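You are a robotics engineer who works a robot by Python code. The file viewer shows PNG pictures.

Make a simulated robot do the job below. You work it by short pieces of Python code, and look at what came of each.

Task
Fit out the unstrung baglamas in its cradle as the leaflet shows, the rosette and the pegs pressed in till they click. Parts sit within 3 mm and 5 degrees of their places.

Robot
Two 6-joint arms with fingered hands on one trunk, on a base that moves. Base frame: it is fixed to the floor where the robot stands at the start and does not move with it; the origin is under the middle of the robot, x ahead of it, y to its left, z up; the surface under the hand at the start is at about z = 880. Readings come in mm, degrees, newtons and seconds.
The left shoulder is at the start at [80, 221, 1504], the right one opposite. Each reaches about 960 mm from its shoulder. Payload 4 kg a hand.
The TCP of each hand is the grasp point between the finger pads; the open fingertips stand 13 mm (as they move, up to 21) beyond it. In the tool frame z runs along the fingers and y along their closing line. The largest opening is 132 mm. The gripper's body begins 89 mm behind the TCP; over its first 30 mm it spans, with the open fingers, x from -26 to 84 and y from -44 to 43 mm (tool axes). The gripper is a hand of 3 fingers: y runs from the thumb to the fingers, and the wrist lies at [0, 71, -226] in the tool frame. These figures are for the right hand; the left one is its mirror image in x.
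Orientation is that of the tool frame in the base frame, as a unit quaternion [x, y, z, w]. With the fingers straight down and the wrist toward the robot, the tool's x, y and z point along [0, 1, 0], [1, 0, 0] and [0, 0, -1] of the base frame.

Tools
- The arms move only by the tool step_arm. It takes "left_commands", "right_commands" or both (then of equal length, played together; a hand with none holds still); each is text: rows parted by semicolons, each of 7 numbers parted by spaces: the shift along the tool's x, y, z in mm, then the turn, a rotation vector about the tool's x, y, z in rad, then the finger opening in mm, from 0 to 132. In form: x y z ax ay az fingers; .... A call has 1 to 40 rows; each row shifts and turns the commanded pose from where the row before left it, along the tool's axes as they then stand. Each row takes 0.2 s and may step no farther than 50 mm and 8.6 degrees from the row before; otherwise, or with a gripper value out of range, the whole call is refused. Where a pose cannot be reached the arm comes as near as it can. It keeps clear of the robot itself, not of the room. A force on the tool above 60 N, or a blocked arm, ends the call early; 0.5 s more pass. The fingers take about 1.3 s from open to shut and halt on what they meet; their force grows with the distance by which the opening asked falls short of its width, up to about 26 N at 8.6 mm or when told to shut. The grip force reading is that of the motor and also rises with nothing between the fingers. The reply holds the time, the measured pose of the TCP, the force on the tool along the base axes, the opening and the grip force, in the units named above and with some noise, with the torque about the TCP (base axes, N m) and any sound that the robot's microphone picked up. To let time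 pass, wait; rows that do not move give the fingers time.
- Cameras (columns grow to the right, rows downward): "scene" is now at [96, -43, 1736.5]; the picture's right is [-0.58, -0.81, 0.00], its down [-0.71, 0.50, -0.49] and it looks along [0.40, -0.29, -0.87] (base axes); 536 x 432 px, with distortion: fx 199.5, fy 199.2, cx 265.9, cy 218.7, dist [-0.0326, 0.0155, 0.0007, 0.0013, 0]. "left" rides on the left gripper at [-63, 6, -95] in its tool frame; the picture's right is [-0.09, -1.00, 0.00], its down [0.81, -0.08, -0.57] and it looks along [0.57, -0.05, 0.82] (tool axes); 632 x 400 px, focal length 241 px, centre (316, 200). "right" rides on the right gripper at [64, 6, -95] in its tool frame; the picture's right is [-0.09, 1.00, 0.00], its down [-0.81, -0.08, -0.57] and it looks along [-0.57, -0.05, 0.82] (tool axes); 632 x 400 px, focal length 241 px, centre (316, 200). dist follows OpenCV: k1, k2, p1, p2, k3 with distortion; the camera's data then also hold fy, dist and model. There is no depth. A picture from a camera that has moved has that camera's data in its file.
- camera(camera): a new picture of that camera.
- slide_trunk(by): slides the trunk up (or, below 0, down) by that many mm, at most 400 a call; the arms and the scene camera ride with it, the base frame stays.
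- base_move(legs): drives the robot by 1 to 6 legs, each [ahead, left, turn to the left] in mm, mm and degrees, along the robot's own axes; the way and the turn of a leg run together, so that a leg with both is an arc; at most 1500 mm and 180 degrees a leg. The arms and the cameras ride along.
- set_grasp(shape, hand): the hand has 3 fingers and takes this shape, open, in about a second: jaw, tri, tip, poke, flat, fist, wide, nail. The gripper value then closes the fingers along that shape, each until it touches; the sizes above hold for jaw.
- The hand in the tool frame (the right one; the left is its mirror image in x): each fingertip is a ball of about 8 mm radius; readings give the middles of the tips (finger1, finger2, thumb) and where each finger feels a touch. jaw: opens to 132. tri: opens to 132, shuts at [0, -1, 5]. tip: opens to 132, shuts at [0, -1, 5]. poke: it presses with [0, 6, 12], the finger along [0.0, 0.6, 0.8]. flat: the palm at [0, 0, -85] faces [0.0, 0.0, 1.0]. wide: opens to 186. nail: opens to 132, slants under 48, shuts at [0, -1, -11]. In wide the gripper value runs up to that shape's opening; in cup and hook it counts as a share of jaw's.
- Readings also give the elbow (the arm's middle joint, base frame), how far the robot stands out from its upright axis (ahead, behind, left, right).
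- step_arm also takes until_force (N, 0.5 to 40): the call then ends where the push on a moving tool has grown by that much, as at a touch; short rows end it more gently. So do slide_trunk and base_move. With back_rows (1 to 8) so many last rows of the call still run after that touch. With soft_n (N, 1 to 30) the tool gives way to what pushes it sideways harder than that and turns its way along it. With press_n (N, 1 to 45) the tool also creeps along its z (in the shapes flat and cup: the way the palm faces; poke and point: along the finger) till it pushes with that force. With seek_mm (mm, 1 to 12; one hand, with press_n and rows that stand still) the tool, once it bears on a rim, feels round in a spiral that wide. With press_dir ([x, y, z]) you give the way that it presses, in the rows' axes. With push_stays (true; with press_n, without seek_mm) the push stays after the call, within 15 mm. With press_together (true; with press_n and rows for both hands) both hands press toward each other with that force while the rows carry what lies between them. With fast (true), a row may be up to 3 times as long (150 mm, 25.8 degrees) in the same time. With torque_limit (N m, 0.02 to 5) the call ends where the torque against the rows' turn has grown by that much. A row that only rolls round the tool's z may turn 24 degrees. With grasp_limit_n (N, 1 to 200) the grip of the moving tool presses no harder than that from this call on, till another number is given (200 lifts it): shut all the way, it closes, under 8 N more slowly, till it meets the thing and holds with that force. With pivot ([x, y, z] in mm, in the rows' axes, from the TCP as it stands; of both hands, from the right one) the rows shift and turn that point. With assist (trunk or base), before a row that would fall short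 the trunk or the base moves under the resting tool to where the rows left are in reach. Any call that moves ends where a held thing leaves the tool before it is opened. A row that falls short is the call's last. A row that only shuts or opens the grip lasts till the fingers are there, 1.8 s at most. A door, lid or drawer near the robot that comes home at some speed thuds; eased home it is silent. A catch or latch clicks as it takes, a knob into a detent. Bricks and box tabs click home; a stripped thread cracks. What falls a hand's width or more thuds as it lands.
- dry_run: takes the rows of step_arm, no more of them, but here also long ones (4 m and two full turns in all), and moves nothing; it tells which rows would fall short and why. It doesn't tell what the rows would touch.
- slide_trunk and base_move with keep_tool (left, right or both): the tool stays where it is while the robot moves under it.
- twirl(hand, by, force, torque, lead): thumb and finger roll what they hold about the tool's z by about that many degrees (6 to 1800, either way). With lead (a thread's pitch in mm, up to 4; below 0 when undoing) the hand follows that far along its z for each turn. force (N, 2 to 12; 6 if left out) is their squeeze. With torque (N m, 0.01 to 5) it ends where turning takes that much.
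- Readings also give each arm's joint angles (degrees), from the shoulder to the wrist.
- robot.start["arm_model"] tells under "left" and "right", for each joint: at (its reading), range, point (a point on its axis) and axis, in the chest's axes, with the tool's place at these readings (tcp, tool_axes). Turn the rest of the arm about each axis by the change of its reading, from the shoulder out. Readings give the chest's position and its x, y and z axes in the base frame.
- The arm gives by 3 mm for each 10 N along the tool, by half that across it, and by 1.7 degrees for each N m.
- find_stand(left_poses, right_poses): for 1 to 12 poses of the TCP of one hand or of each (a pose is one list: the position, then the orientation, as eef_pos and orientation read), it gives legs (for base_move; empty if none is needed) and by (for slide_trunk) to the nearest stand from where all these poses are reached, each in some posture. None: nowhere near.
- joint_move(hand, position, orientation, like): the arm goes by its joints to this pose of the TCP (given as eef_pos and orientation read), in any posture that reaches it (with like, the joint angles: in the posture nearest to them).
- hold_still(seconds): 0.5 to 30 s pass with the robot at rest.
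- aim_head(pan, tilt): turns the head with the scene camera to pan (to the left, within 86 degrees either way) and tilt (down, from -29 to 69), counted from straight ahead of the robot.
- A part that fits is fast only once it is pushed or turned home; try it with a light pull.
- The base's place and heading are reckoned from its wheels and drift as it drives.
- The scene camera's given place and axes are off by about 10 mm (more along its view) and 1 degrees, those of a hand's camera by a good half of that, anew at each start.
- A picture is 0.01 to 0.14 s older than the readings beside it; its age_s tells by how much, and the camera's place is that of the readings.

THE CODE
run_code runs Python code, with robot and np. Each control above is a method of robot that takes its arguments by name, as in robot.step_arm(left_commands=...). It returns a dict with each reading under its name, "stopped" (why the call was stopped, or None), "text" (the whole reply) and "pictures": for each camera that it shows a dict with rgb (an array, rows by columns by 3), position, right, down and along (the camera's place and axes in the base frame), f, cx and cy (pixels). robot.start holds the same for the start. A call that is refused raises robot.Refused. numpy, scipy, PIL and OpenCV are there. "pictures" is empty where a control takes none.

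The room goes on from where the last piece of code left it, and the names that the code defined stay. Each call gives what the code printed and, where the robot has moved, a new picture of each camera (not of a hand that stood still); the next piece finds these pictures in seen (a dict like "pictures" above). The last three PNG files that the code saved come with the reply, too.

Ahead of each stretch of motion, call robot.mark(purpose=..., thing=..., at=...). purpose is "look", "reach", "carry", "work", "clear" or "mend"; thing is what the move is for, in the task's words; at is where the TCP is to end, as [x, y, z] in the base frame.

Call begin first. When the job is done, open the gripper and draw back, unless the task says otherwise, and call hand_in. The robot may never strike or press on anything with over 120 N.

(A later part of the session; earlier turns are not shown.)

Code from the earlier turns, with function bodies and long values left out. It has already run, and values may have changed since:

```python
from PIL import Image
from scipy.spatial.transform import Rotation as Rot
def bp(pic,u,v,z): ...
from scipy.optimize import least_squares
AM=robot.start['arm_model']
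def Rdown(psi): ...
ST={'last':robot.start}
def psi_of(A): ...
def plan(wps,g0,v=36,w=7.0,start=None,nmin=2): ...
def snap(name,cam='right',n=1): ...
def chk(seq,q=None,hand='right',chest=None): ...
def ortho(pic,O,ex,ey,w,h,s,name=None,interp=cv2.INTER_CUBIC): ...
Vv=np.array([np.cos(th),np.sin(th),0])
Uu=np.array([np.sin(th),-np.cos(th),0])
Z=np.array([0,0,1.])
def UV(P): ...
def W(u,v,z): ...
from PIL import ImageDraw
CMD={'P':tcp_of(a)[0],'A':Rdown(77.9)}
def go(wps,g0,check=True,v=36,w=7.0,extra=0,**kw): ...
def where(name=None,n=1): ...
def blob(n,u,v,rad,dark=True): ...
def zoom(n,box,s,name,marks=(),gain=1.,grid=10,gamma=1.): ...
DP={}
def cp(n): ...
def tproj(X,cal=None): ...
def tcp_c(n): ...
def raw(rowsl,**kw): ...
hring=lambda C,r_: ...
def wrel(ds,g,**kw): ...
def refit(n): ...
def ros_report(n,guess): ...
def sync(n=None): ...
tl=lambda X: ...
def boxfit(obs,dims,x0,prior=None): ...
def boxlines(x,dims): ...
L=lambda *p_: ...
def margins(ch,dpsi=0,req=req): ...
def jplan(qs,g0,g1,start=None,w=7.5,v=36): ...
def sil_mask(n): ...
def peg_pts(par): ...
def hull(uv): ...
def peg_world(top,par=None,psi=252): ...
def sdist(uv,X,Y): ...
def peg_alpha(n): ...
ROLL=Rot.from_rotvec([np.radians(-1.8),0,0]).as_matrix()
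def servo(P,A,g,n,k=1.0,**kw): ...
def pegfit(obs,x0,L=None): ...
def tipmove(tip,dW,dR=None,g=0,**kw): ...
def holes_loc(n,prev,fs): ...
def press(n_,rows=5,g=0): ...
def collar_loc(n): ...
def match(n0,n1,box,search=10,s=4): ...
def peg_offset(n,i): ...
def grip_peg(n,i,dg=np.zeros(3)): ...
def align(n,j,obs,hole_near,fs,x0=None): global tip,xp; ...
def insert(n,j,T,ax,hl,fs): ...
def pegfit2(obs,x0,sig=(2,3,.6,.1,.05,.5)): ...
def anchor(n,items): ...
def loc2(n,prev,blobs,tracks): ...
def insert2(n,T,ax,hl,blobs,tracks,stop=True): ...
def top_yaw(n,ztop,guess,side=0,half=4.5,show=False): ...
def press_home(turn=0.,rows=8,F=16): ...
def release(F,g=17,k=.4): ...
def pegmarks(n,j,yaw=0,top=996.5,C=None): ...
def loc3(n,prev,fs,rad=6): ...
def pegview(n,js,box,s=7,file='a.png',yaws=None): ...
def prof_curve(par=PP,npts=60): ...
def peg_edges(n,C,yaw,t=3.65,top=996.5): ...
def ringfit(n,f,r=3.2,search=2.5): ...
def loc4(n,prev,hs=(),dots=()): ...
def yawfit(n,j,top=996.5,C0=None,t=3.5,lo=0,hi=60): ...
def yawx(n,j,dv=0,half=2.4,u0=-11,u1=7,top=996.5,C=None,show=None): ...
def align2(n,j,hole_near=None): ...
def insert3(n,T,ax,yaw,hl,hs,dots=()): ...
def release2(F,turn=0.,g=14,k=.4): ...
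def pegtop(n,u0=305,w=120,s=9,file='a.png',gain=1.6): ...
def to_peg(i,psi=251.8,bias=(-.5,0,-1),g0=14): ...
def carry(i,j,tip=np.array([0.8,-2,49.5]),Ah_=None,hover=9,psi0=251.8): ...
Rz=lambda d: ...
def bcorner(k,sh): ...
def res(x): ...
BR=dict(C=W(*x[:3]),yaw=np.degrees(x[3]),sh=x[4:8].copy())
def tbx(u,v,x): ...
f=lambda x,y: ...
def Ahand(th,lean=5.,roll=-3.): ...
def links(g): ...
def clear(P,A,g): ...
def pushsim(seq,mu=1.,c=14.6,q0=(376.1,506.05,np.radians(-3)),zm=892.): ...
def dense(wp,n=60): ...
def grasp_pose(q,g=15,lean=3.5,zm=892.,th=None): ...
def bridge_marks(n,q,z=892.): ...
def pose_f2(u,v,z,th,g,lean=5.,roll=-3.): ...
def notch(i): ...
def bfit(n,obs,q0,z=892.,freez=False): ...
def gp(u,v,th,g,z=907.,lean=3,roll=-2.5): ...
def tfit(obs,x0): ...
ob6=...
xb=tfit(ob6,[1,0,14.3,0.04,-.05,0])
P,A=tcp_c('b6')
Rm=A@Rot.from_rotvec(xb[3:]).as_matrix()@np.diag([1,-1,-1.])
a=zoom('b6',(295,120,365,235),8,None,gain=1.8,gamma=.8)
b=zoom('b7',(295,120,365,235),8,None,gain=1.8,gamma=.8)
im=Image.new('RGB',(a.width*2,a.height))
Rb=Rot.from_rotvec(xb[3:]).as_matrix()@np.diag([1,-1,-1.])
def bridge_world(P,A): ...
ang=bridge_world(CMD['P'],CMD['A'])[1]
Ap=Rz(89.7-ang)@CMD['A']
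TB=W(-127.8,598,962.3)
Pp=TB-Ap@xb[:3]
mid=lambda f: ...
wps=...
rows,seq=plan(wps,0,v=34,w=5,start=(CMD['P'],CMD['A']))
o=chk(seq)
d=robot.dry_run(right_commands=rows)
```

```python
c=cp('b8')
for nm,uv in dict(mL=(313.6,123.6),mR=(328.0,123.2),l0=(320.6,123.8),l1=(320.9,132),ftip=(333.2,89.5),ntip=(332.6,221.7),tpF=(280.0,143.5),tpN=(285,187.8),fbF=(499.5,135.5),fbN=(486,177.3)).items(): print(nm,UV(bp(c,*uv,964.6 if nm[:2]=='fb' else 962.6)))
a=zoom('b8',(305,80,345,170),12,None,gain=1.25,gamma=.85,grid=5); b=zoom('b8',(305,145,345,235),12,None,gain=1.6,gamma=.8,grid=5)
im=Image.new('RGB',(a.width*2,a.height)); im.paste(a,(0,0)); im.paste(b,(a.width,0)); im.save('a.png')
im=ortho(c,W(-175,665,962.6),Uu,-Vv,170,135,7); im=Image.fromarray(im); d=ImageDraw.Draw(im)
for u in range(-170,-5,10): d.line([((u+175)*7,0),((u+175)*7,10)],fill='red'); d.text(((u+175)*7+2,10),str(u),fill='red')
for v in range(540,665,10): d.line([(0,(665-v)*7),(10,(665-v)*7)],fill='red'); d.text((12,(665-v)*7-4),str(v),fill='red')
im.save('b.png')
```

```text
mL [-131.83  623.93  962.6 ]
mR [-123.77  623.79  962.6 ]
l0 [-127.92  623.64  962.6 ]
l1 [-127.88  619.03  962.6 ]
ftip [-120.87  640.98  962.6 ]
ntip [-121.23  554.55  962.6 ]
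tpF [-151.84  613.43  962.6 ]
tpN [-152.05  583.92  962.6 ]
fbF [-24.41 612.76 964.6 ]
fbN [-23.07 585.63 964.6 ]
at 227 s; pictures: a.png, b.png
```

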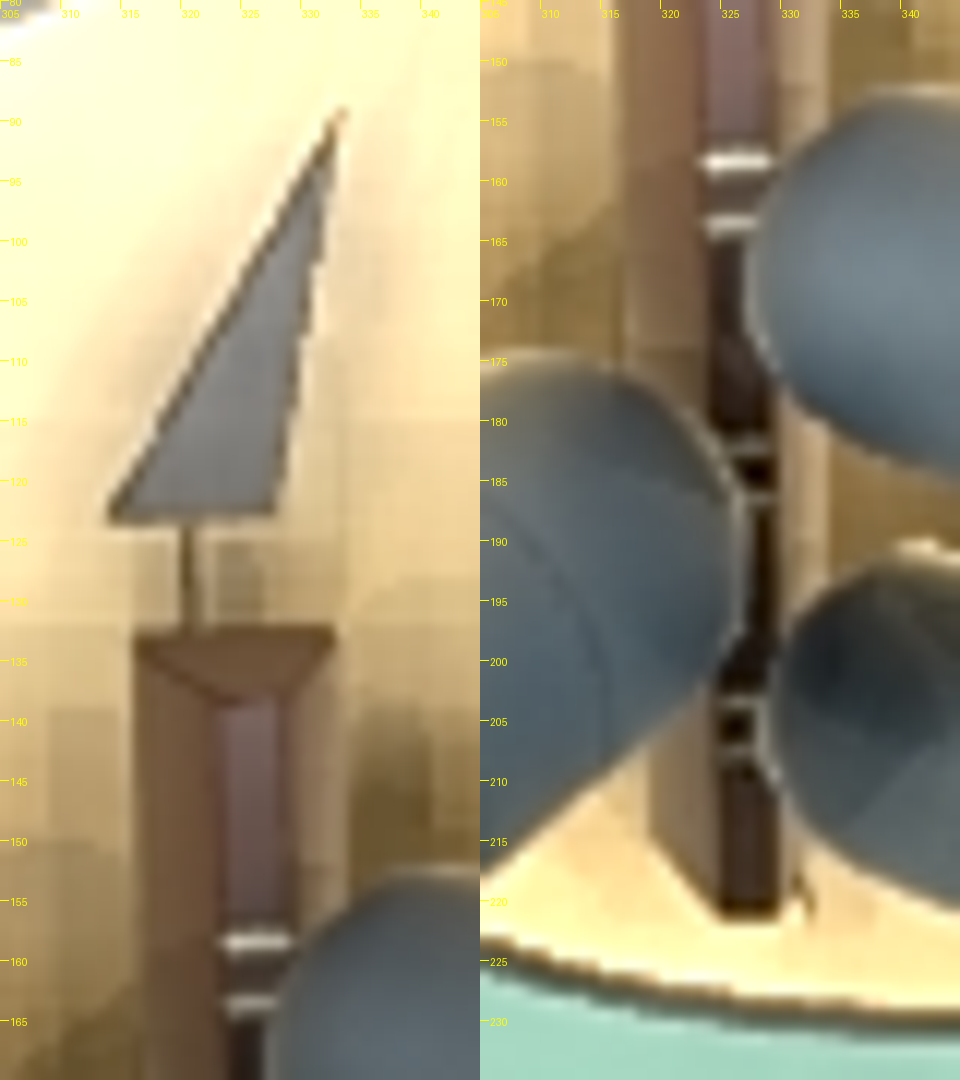

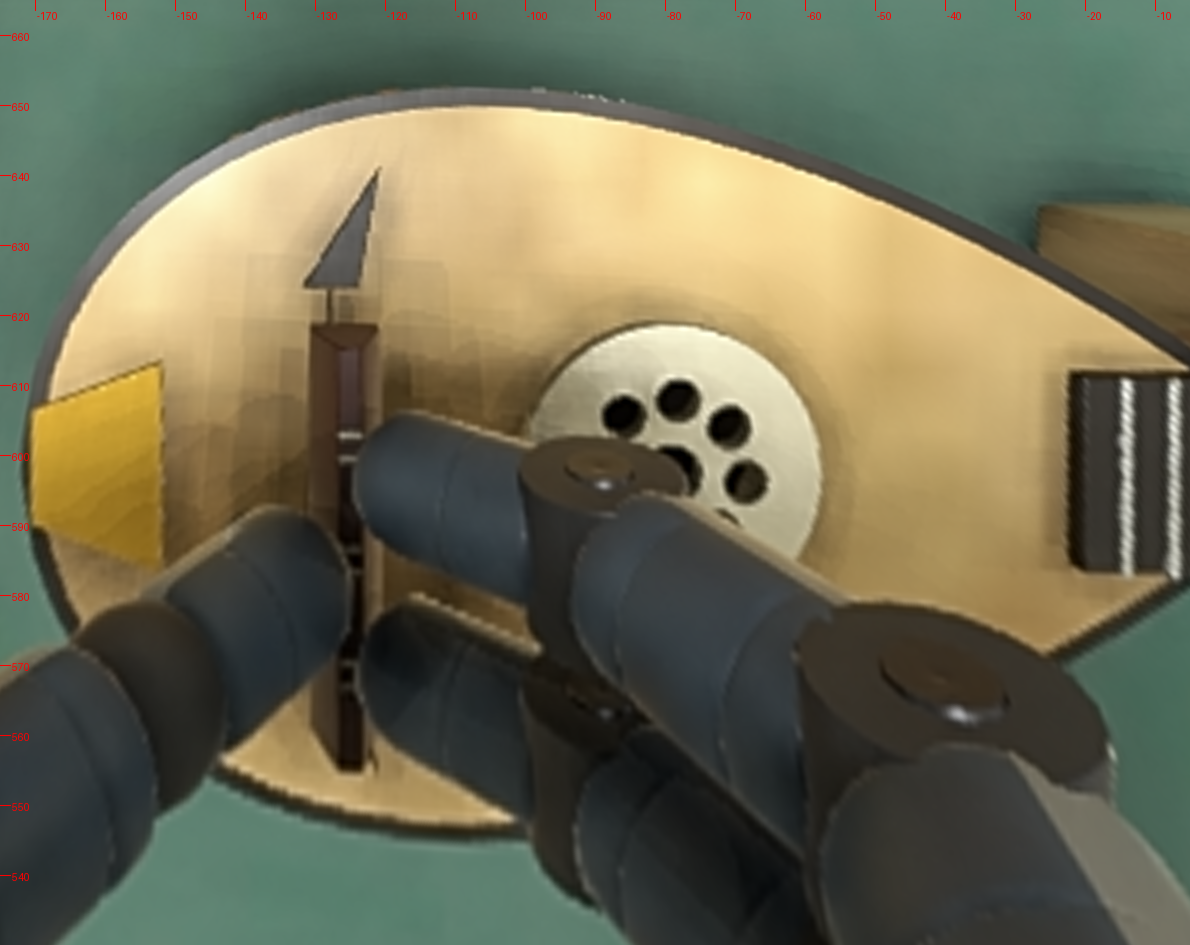

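```python
ob8={'bFR':(316.1,132.6),'bNR':(332.9,132.1),'tFR':(323.1,138.7),'tNR':(329.0,138.4),'tFL':(324.7,221.8),'tNL':(330.0,221.7),'bFL':(319.0,214),1:(326.5,161.0),0:(326.9,184.2),-1:(327.1,205.5)}
xb=tfit(ob8,np.r_[xb[:2],14.3,xb[3:]])
Rb=Rot.from_rotvec(xb[3:]).as_matrix()@np.diag([1,-1,-1.])
P,A=tcp_c('b8'); bw=bridge_world(P,A); print(bw)
TB=W(-128.0,597.8,962.3)
dW=TB+[0,0,2.5]-(P+A@xb[:3]); print(UV(dW))
r=tipmove(xb[:3],dW,Z*np.radians(89.75-bw[1]),v=5,extra=2)
where('b9',8); DP['b9']=np.zeros(6)
a=zoom('b9',(305,85,345,175),12,None,gain=1.25,gamma=.85,grid=5); b=zoom('b9',(305,150,345,240),12,None,gain=1.6,gamma=.8,grid=5)
im=Image.new('RGB',(a.width*2,a.height)); im.paste(a,(0,0)); im.paste(b,(a.width,0)); im.save('a.png')
print(bridge_world(*tcp_c('b9')))
```

```text
base centre [ 1.07 -1.   15.  ] rot [ 3.27 -3.27  3.58] res [-0.5  0.5  0.6  0.  -0.4 -0.4  0.4 -0.4  0.1  0.4  0.1  0.2 -0.2 -0.5 -0.1  0.6 -0.1  0.2  0.1 -0.6]
(array([-126.53,  597.29,  976.08]), np.float64(90.06000247410026), array([ 1.53,  0.72, 99.99]))
[ -1.47   0.51 -11.28]
min [-11.3   20.16   0.    68.83  33.77 -73.74 108.74] max [-11.17  20.49   0.    70.97  33.98 -72.01 109.46] end [-11.3   20.49   0.    68.83  33.98 -72.01 108.74]
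t 229.1 P [606.5 -64.7 979.3] psi -104.3 z [  3.8  -5.3 -99.8] F [1.1, -0.3, -0.1] T [-0.01, 0.0, -0.02] w 4.3 gf 4.3 stop None
   q [-11.2, 20.0, 0.0, 70.5, 34.1, -73.0, 109.4] tips [[12.1, 8.2, 3.6], [-11.4, 8.3, 3.8], [-0.5, -9.6, 3.1]]
   extra {'left_mean force': [-0.27, -0.03, -0.15], 'right_mean force': [0.02, 0.0, -0.21], 'right_touch': [[12.5, 1.8, 6.3], [-11.3, 0.8, 6.5], [-1.0, -2.1, 5.7]], "right joints allow a turn about the tool's z of": [50.0, -290.0]}
cam-TCP [605.97 -61.31 978.33] UV [-128.94  595.26  978.33] psi -104.42 z [  3.74  -5.24 -99.79] | cmd-err [-0.93  0.39  3.57]
(array([-129.43,  597.04,  963.37]), np.float64(90.07399981212365), array([ 1.68,  0.71, 99.98]))
at 229 s; pictures: scene, right, a.png
```

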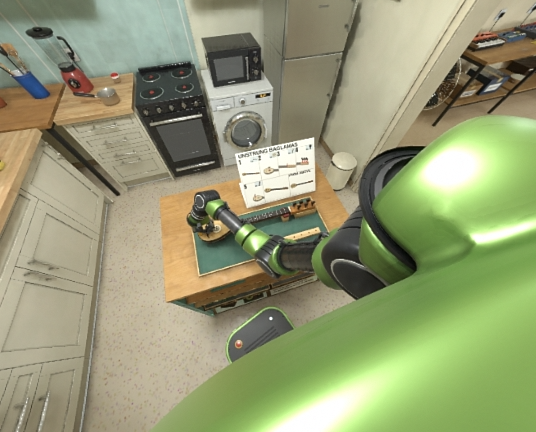

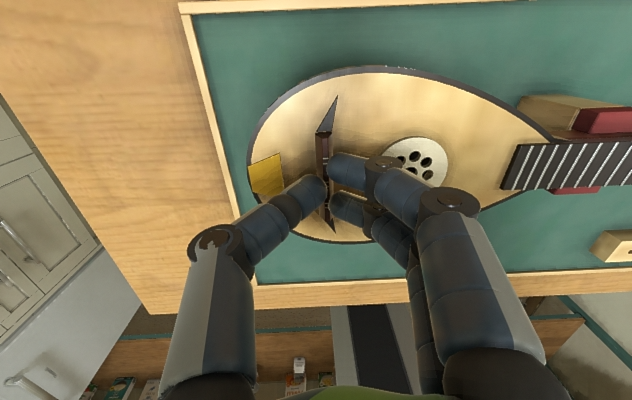

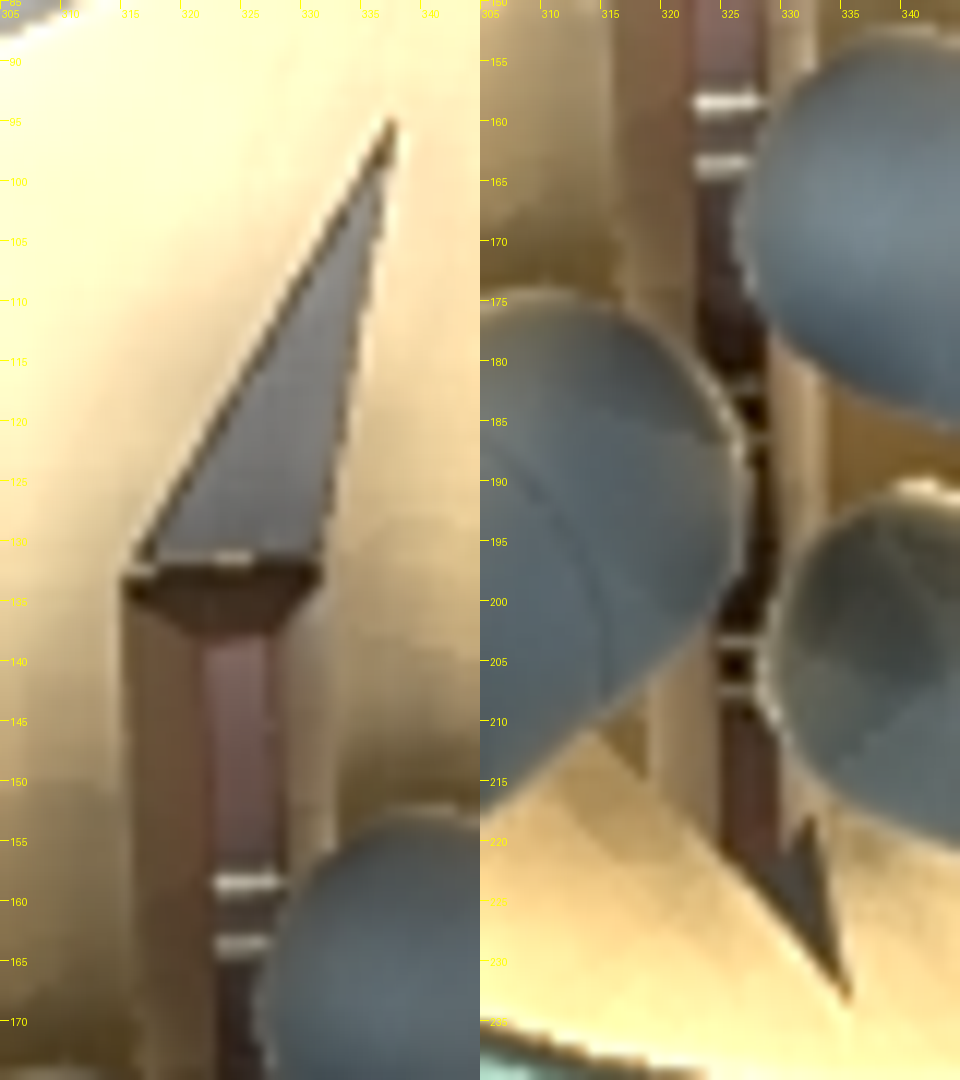

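```python
c=cp('b9')
M_={nm:UV(bp(c,*uv,962.6)) for nm,uv in dict(mL=(315.6,131.9),mR=(331.7,131.4),ftip=(338.1,94.3),ntip=(336.0,233.9)).items()}; print(M_)
ob9={'bFR':(315.1,132.7),'bNR':(332.0,131.9),'tFR':(322.0,138.4),'tNR':(328.0,138.1),'tFL':(325.0,221.6),'bFL':(319.2,214.5),1:(325.6,161.0),0:(326.6,184.3),-1:(327.2,205.5)}
xb=tfit(ob9,np.r_[xb[:2],15,xb[3:]]); Rb=Rot.from_rotvec(xb[3:]).as_matrix()@np.diag([1,-1,-1.])
bw=bridge_world(*tcp_c('b9')); print(bw)
ctr=(M_['ftip']+M_['ntip'])/2+[-6.95,0,0]; print('line centre',ctr,'dir',np.degrees(np.arctan2(*(M_['ftip']-M_['ntip'])[[1,0]])))
```

```text
{'mL': array([-134.05,  622.71,  962.6 ]), 'mR': array([-125.72,  622.59,  962.6 ]), 'ftip': array([-122.62,  640.24,  962.6 ]), 'ntip': array([-123.  ,  553.67,  962.6 ])}
base centre [ 0.95 -1.16 15.13] rot [ 3.25 -3.97  2.81] res [-0.4  0.5  0.5  0.1 -0.3 -0.3  0.3 -0.4  0.1  0.8 -0.1 -0.6  0.1  0.4 -0.1 -0.  -0.  -0.6]
(array([-129.58,  596.91,  963.22]), np.float64(90.84048179056909), array([ 1.56,  1.97, 99.97]))
line centre [-129.76  596.96  962.6 ] dir 89.74962545560847
at 229 s; pictures: none, as the robot has not moved
```

```python
w=CMD['A'].T@Z*np.radians(-1.0); dn=CMD['A'].T@(-Z)
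r=raw([tuple(dn*.6)+tuple(w)+(0,)]+[tuple(dn*.7)+(0,0,0,0)]*5,until_force=1.8)
where('b10',8); DP['b10']=np.zeros(6)
a=zoom('b10',(305,85,345,175),12,None,gain=1.25,gamma=.85,grid=5); b=zoom('b10',(305,150,345,240),12,None,gain=1.6,gamma=.8,grid=5)
im=Image.new('RGB',(a.width*2,a.height)); im.paste(a,(0,0)); im.paste(b,(a.width,0)); im.save('a.png')
print(bridge_world(*tcp_c('b10')))
```

```text
t 230.9 P [607.8 -64.2 978.9] psi -105.3 z [  3.8  -4.7 -99.8] F [-1.2, 0.7, 0.2] T [0.04, 0.03, -0.03] w 4.3 gf 4.8 stop stopped in row 6 (right hand): the force on the tool changed by as much as was asked; the commanded pose now lies on the row's line, as far along as the tool got
   q [-11.0, 19.9, 0.0, 70.4, 34.2, -72.1, 109.8] tips [[12.1, 8.2, 3.6], [-11.4, 8.3, 3.8], [-0.5, -9.6, 3.1]]
   extra {'right_touch': [[12.5, 2.4, 5.5], [-10.9, 1.5, 5.2], [-0.4, -2.1, 5.7]], "right joints allow a turn about the tool's z of": [50.0, -290.0], 'stopped in row 6 (right hand)': "the force on the tool changed by as much as was asked; the commanded pose now lies on the row's line, as far along as the tool got"}
cam-TCP [608.31 -62.8  977.59] UV [-128.25  597.94  977.59] psi -105.39 z [  4.11  -4.63 -99.81] | cmd-err [ 1.41 -1.1   6.93]
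(array([-128.98,  599.64,  962.49]), np.float64(89.88715880132847), array([ 2.38,  1.71, 99.96]))
at 231 s; pictures: scene, a.png
```

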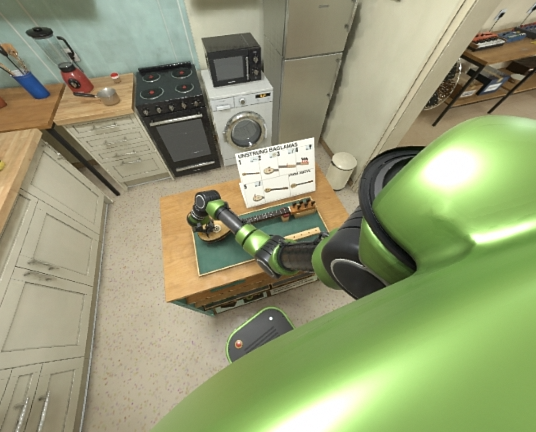

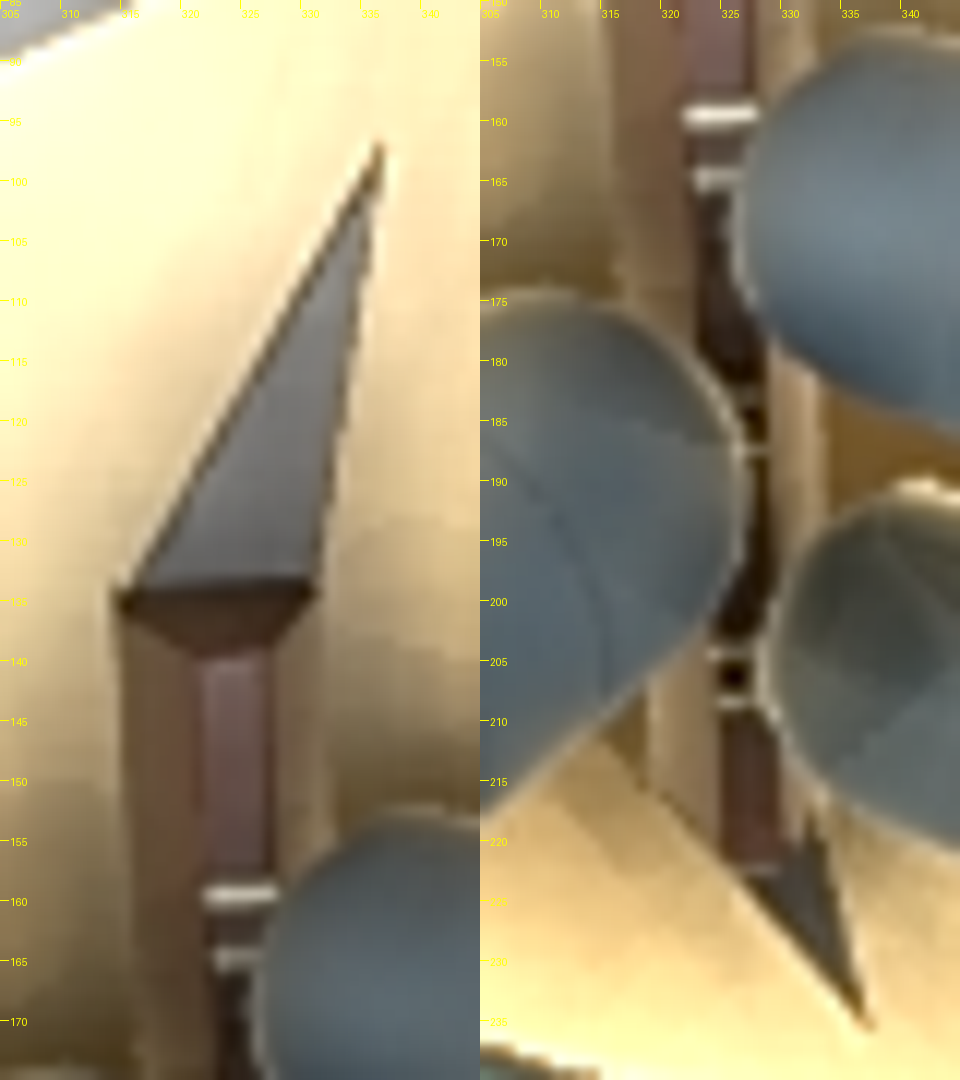

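```python
robot.mark(purpose='clear',thing='bridge',at=list(CMD['P']+[0,0,40]))
r=wrel([(0,0,0),(0,0,0),(0,0,.5)],17)
r=wrel([(0,0,4),(0,0,10),(0,0,14),(0,0,12)],26)
where('b11',8); DP['b11']=np.zeros(6)
zoom('b11',(270,75,400,215),8,'a.png',gain=1.2,gamma=.85)
```

```text
t 232.8 P [607.9 -65.2 978.2] psi -105.3 z [  4.   -4.8 -99.8] F [-0.2, 0.0, 0.3] T [-0.02, 0.02, 0.01] w 16.6 gf 0.1 stop None
   q [-11.0, 19.7, 0.0, 70.9, 34.2, -72.2, 109.9] tips [[11.6, 16.3, 4.8], [-12.1, 16.7, 6.4], [-0.2, -18.3, 3.8]]
   extra {"right joints allow a turn about the tool's z of": [50.0, -290.0]}
t 234.1 P [ 608.   -65.5 1019. ] psi -105.3 z [  4.   -4.8 -99.8] F [-0.3, 0.6, -0.4] T [-0.03, -0.02, 0.02] w 24.5 gf 0.1 stop None
   q [-11.0, 19.4, 0.0, 78.0, 33.2, -77.9, 113.8] tips [[12.3, 21.3, 5.2], [-11.8, 20.8, 6.2], [0.2, -22.5, 4.1]]
   extra {"right joints allow a turn about the tool's z of": [50.0, -80.0]}
cam-TCP [ 606.71  -64.25 1017.73] UV [-126.38  596.87 1017.73] psi -105.46 z [  3.99  -4.76 -99.81] | cmd-err [-0.19 -2.55  6.58]
at 234 s; pictures: scene, right, a.png
```

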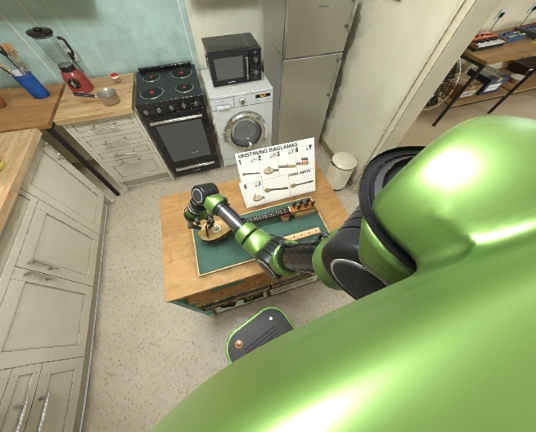

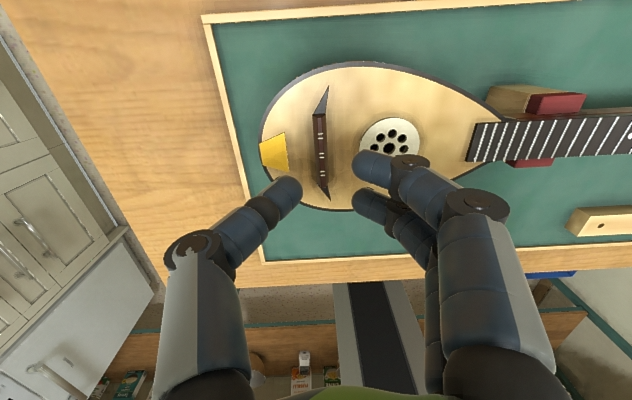

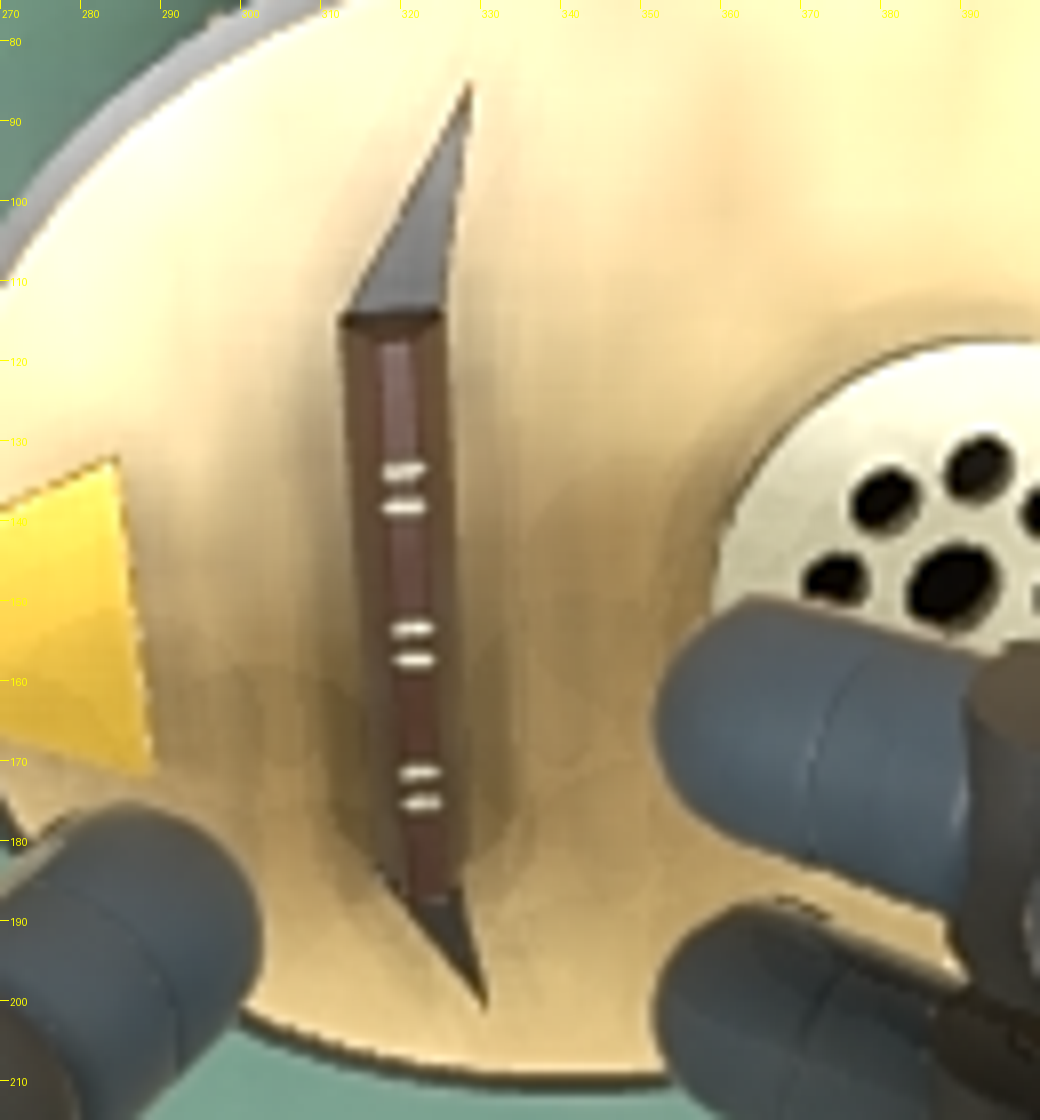

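```python
c=cp('b11')
M_={nm:UV(bp(c,*uv,962.6)) for nm,uv in dict(ftip=(329.0,84.5),ntip=(331.0,202.0)).items()}
print('line centre',(M_['ftip']+M_['ntip'])/2+[-6.95,0,0],np.degrees(np.arctan2(*(M_['ftip']-M_['ntip'])[[1,0]])))
bfit('b11',{1:(320.4,136.0),0:(321.6,155.4),-1:(322.6,173.4),'bFR':(312.0,114.4),'bNR':(325.6,113.8),'tFR':(317.3,117.6),'tNR':(322.2,117.4)},(-128,598,90),z=962.3)
print(UV(np.array(robot.start['right_eef_pos'])),robot.start['right_eef_pos'],robot.start['right_joint angles'],ST['last']['left_eef_pos'])
pu=UV(CMD['P'])
wps=[(W(pu[0]+20,pu[1]-12,pu[2]+30),Rdown(250)@ROLL,45),(W(100,545,1070),Rdown(246)@ROLL,70),(W(335,525,1065),Rdown(243)@ROLL,80)]
rows,seq=plan(wps,26,v=42,w=5,start=(CMD['P'],CMD['A'])); o=chk(seq); print(np.round(o[:,5]))
```

```text
line centre [-128.22  598.57  962.6 ] 89.56393166125982
bridge [-127.74  599.14   90.45  962.3 ] res [ 0.2  0.5 -0.   0.2 -0.1 -0.3 -0.   0.1  0.4 -0.3 -0.3 -0.  -0.1 -0.2]
[ 486.8  714.6 1083.9] [529.2, -683.8, 1083.9] [41.8, 63.5, 0.0, 23.1, -28.3, -115.6, -47.5] [528.5, 683.9, 1162.8]
min [ -10.84    2.58    0.     78.87   32.68 -117.87   85.5 ] max [ 48.3   19.17   0.   108.49  41.2  -78.75 120.75] end [  48.3     8.49    0.    100.44   40.67 -117.87   85.5 ]
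[ -79.  -82.  -85.  -89.  -93.  -97. -100. -104. -107. -110. -113. -116. -117. -118.]
at 234 s; pictures: none, as the robot has not moved
```

```python
wps=[(W(pu[0]+20,pu[1]-12,pu[2]+28),Rdown(250)@ROLL,45),(W(100,550,1068),Rdown(238)@ROLL,75),(W(330,535,1068),Rdown(222)@ROLL,100)]
robot.mark(purpose='clear',thing='baglamas',at=list(wps[-1][0]))
r=go(wps,26,v=42,w=5,extra=2)
where('f1',12); DP['f1']=np.zeros(6)
pegtop('f1',u0=275,w=165,s=7.5,gain=1.3)
im=ortho(cp('f1'),W(255,625,965),Uu,-Vv,70,55,14); Image.fromarray(im).save('b.png')
```

```text
min [ -10.85    1.51    0.     78.7    32.7  -105.39  103.02] max [ 47.6   19.17   0.   109.41  39.89 -78.6  122.06] end [  47.6     6.13    0.    103.91   39.89 -105.39  103.02]
t 237.3 P [ 406.5 -480.3 1071.2] psi -138.3 z [  -2.2   -1.4 -100. ] F [0.3, 0.2, 0.1] T [-0.01, 0.01, 0.0] w 100.4 gf 0.0 stop None
   q [48.0, 6.0, 0.0, 104.7, 40.5, -105.9, 103.6] tips [[12.1, 58.0, 4.8], [-12.0, 57.5, 4.6], [0.2, -58.5, 4.7]]
   extra {'left_mean force': [-0.12, 0.0, -0.22], 'right_mean force': [-0.16, -0.31, -0.5], "right joints allow a turn about the tool's z of": [70.0, -10.0]}
cam-TCP [ 406.09 -480.67 1070.82] UV [ 331.65  534.75 1070.82] psi -138.48 z [ -2.14  -1.39 -99.97] | cmd-err [-0.75 -1.49  2.82]
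at 237 s; pictures: scene, right, a.png, b.png
```

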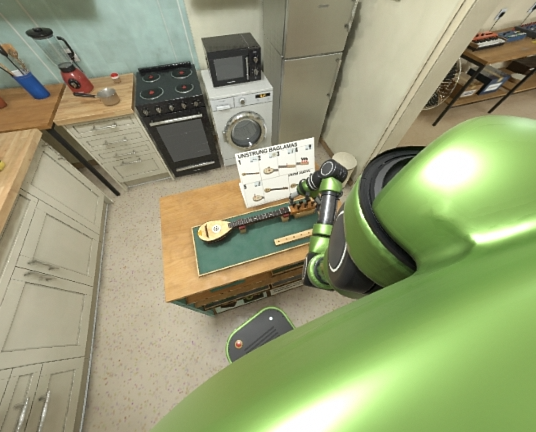

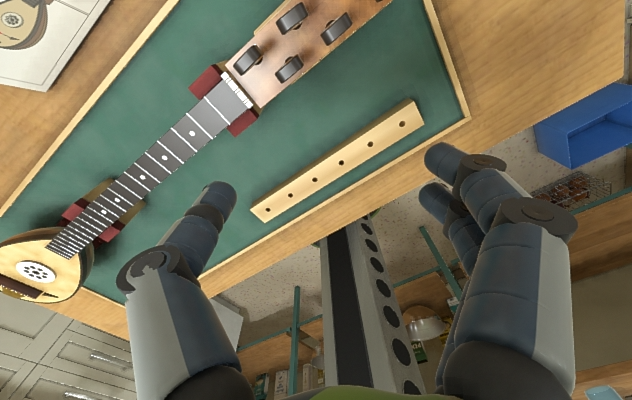

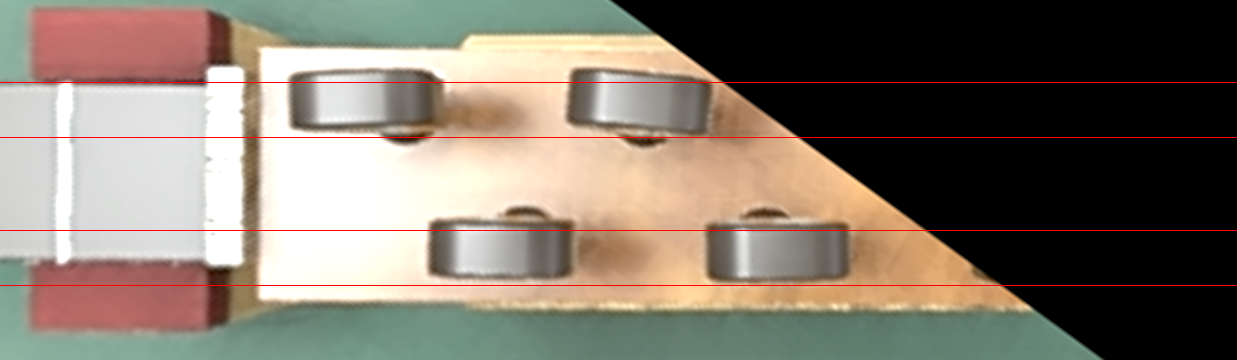

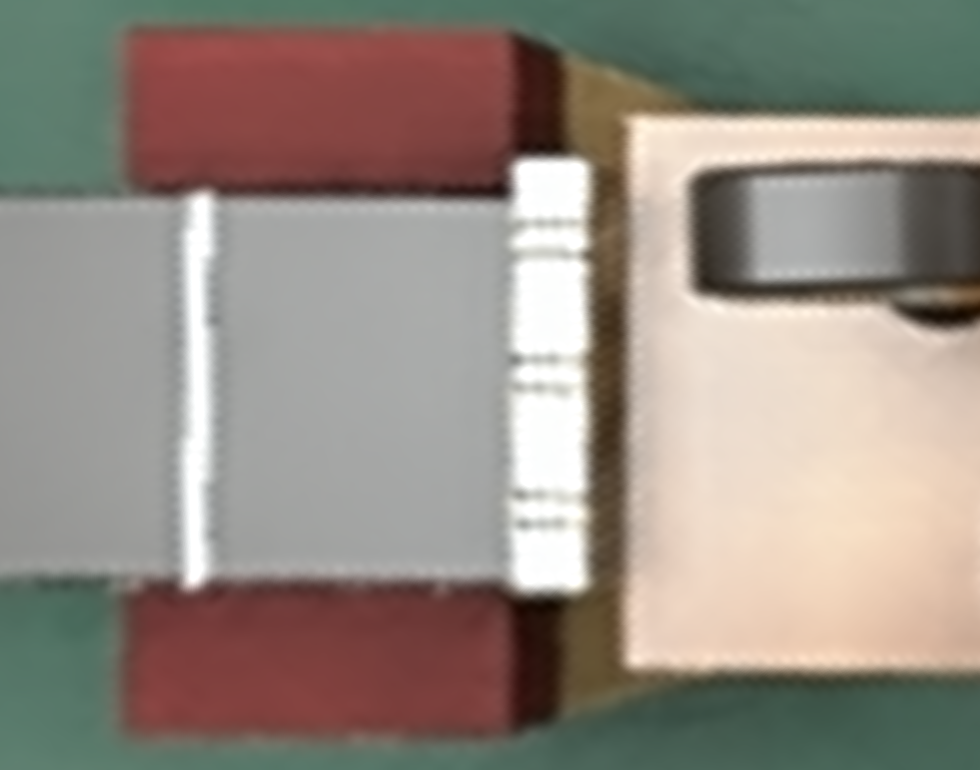

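```python
zoom('f1',(0,215,110,315),9,'a.png',gain=1.15,marks=bridge_marks('f1',(-127.7,599.1,90.4),962.3)[1:])
snap('fs','scene',8); zoom('fs',(185,180,325,280),8,'b.png',grid=0)
c=cp('b11'); H=[UV(bp(c,*blob('b11',*p,5.5),963.5))[:2] for p in((389,148),(374.5,147.5),(380.6,137.4),(392.2,133.4))]
print([round(float(np.degrees(np.arctan2(*(h-H[0])[::-1]))),1) for h in H[1:]],H[0])
```

```text
[176.7, 130.1, 83.5] [-79.59 598.32]
at 237 s; pictures: a.png, b.png
```

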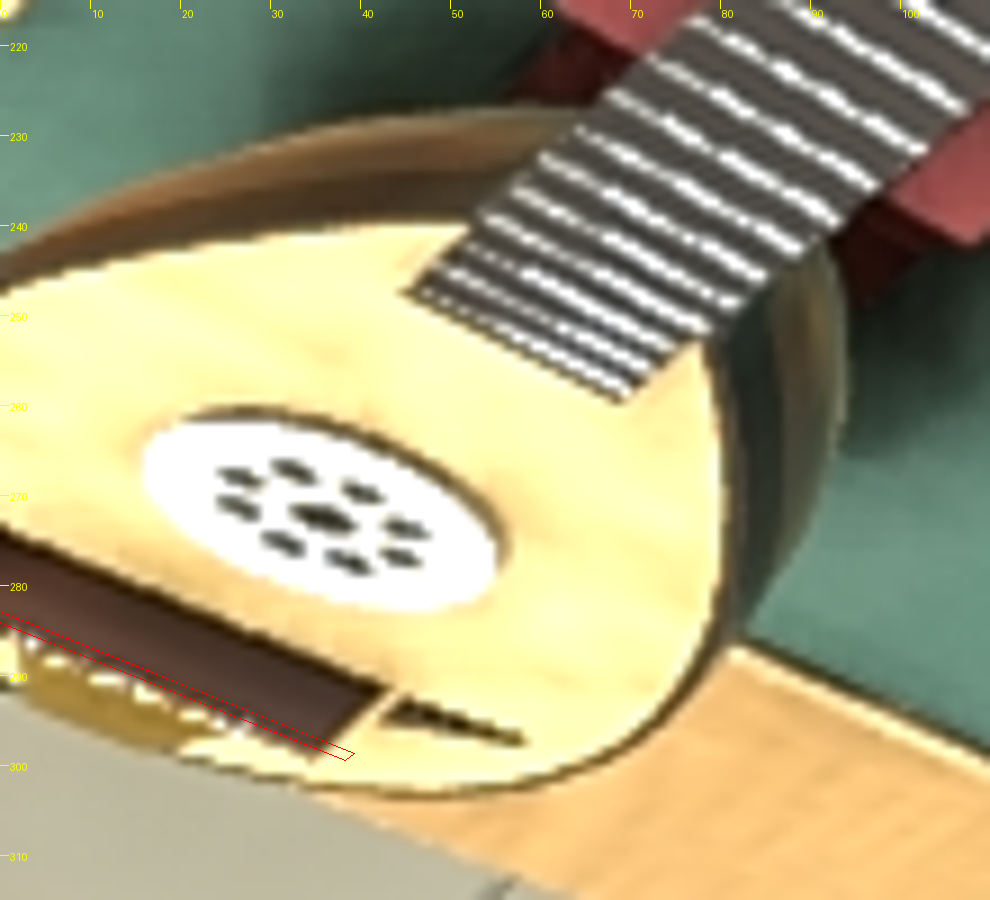

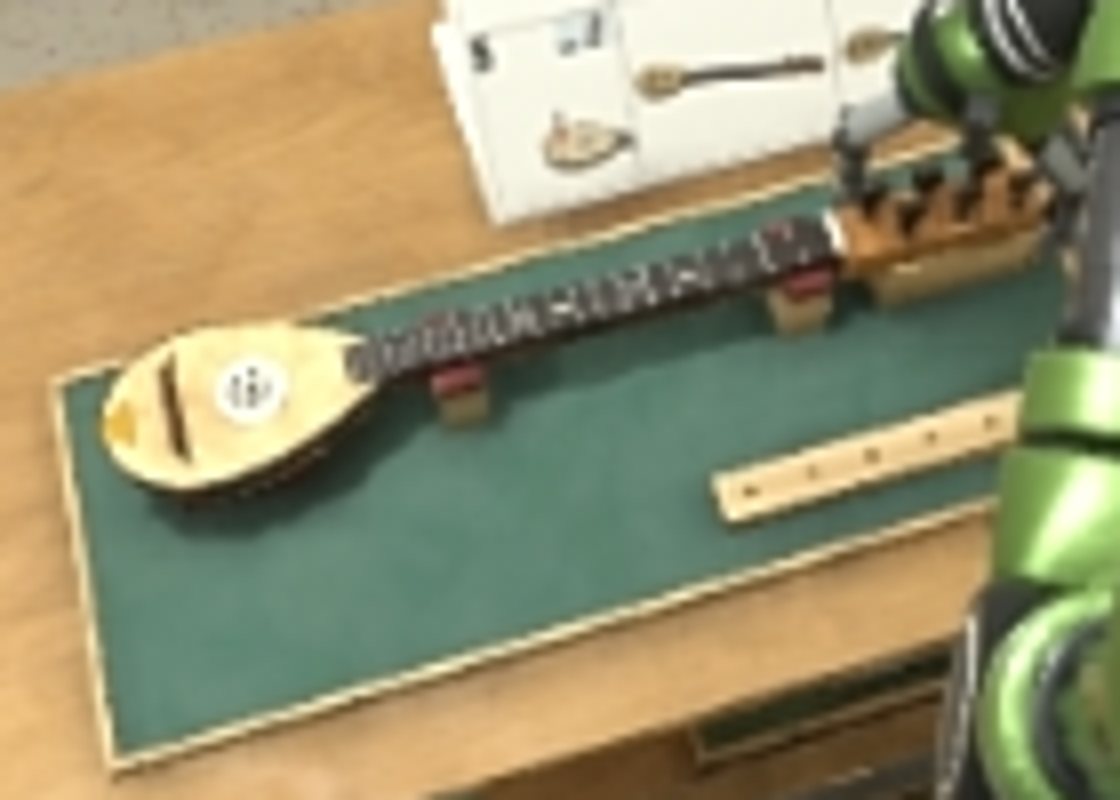

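Request:
hand_in()

```text
Handed in.
```

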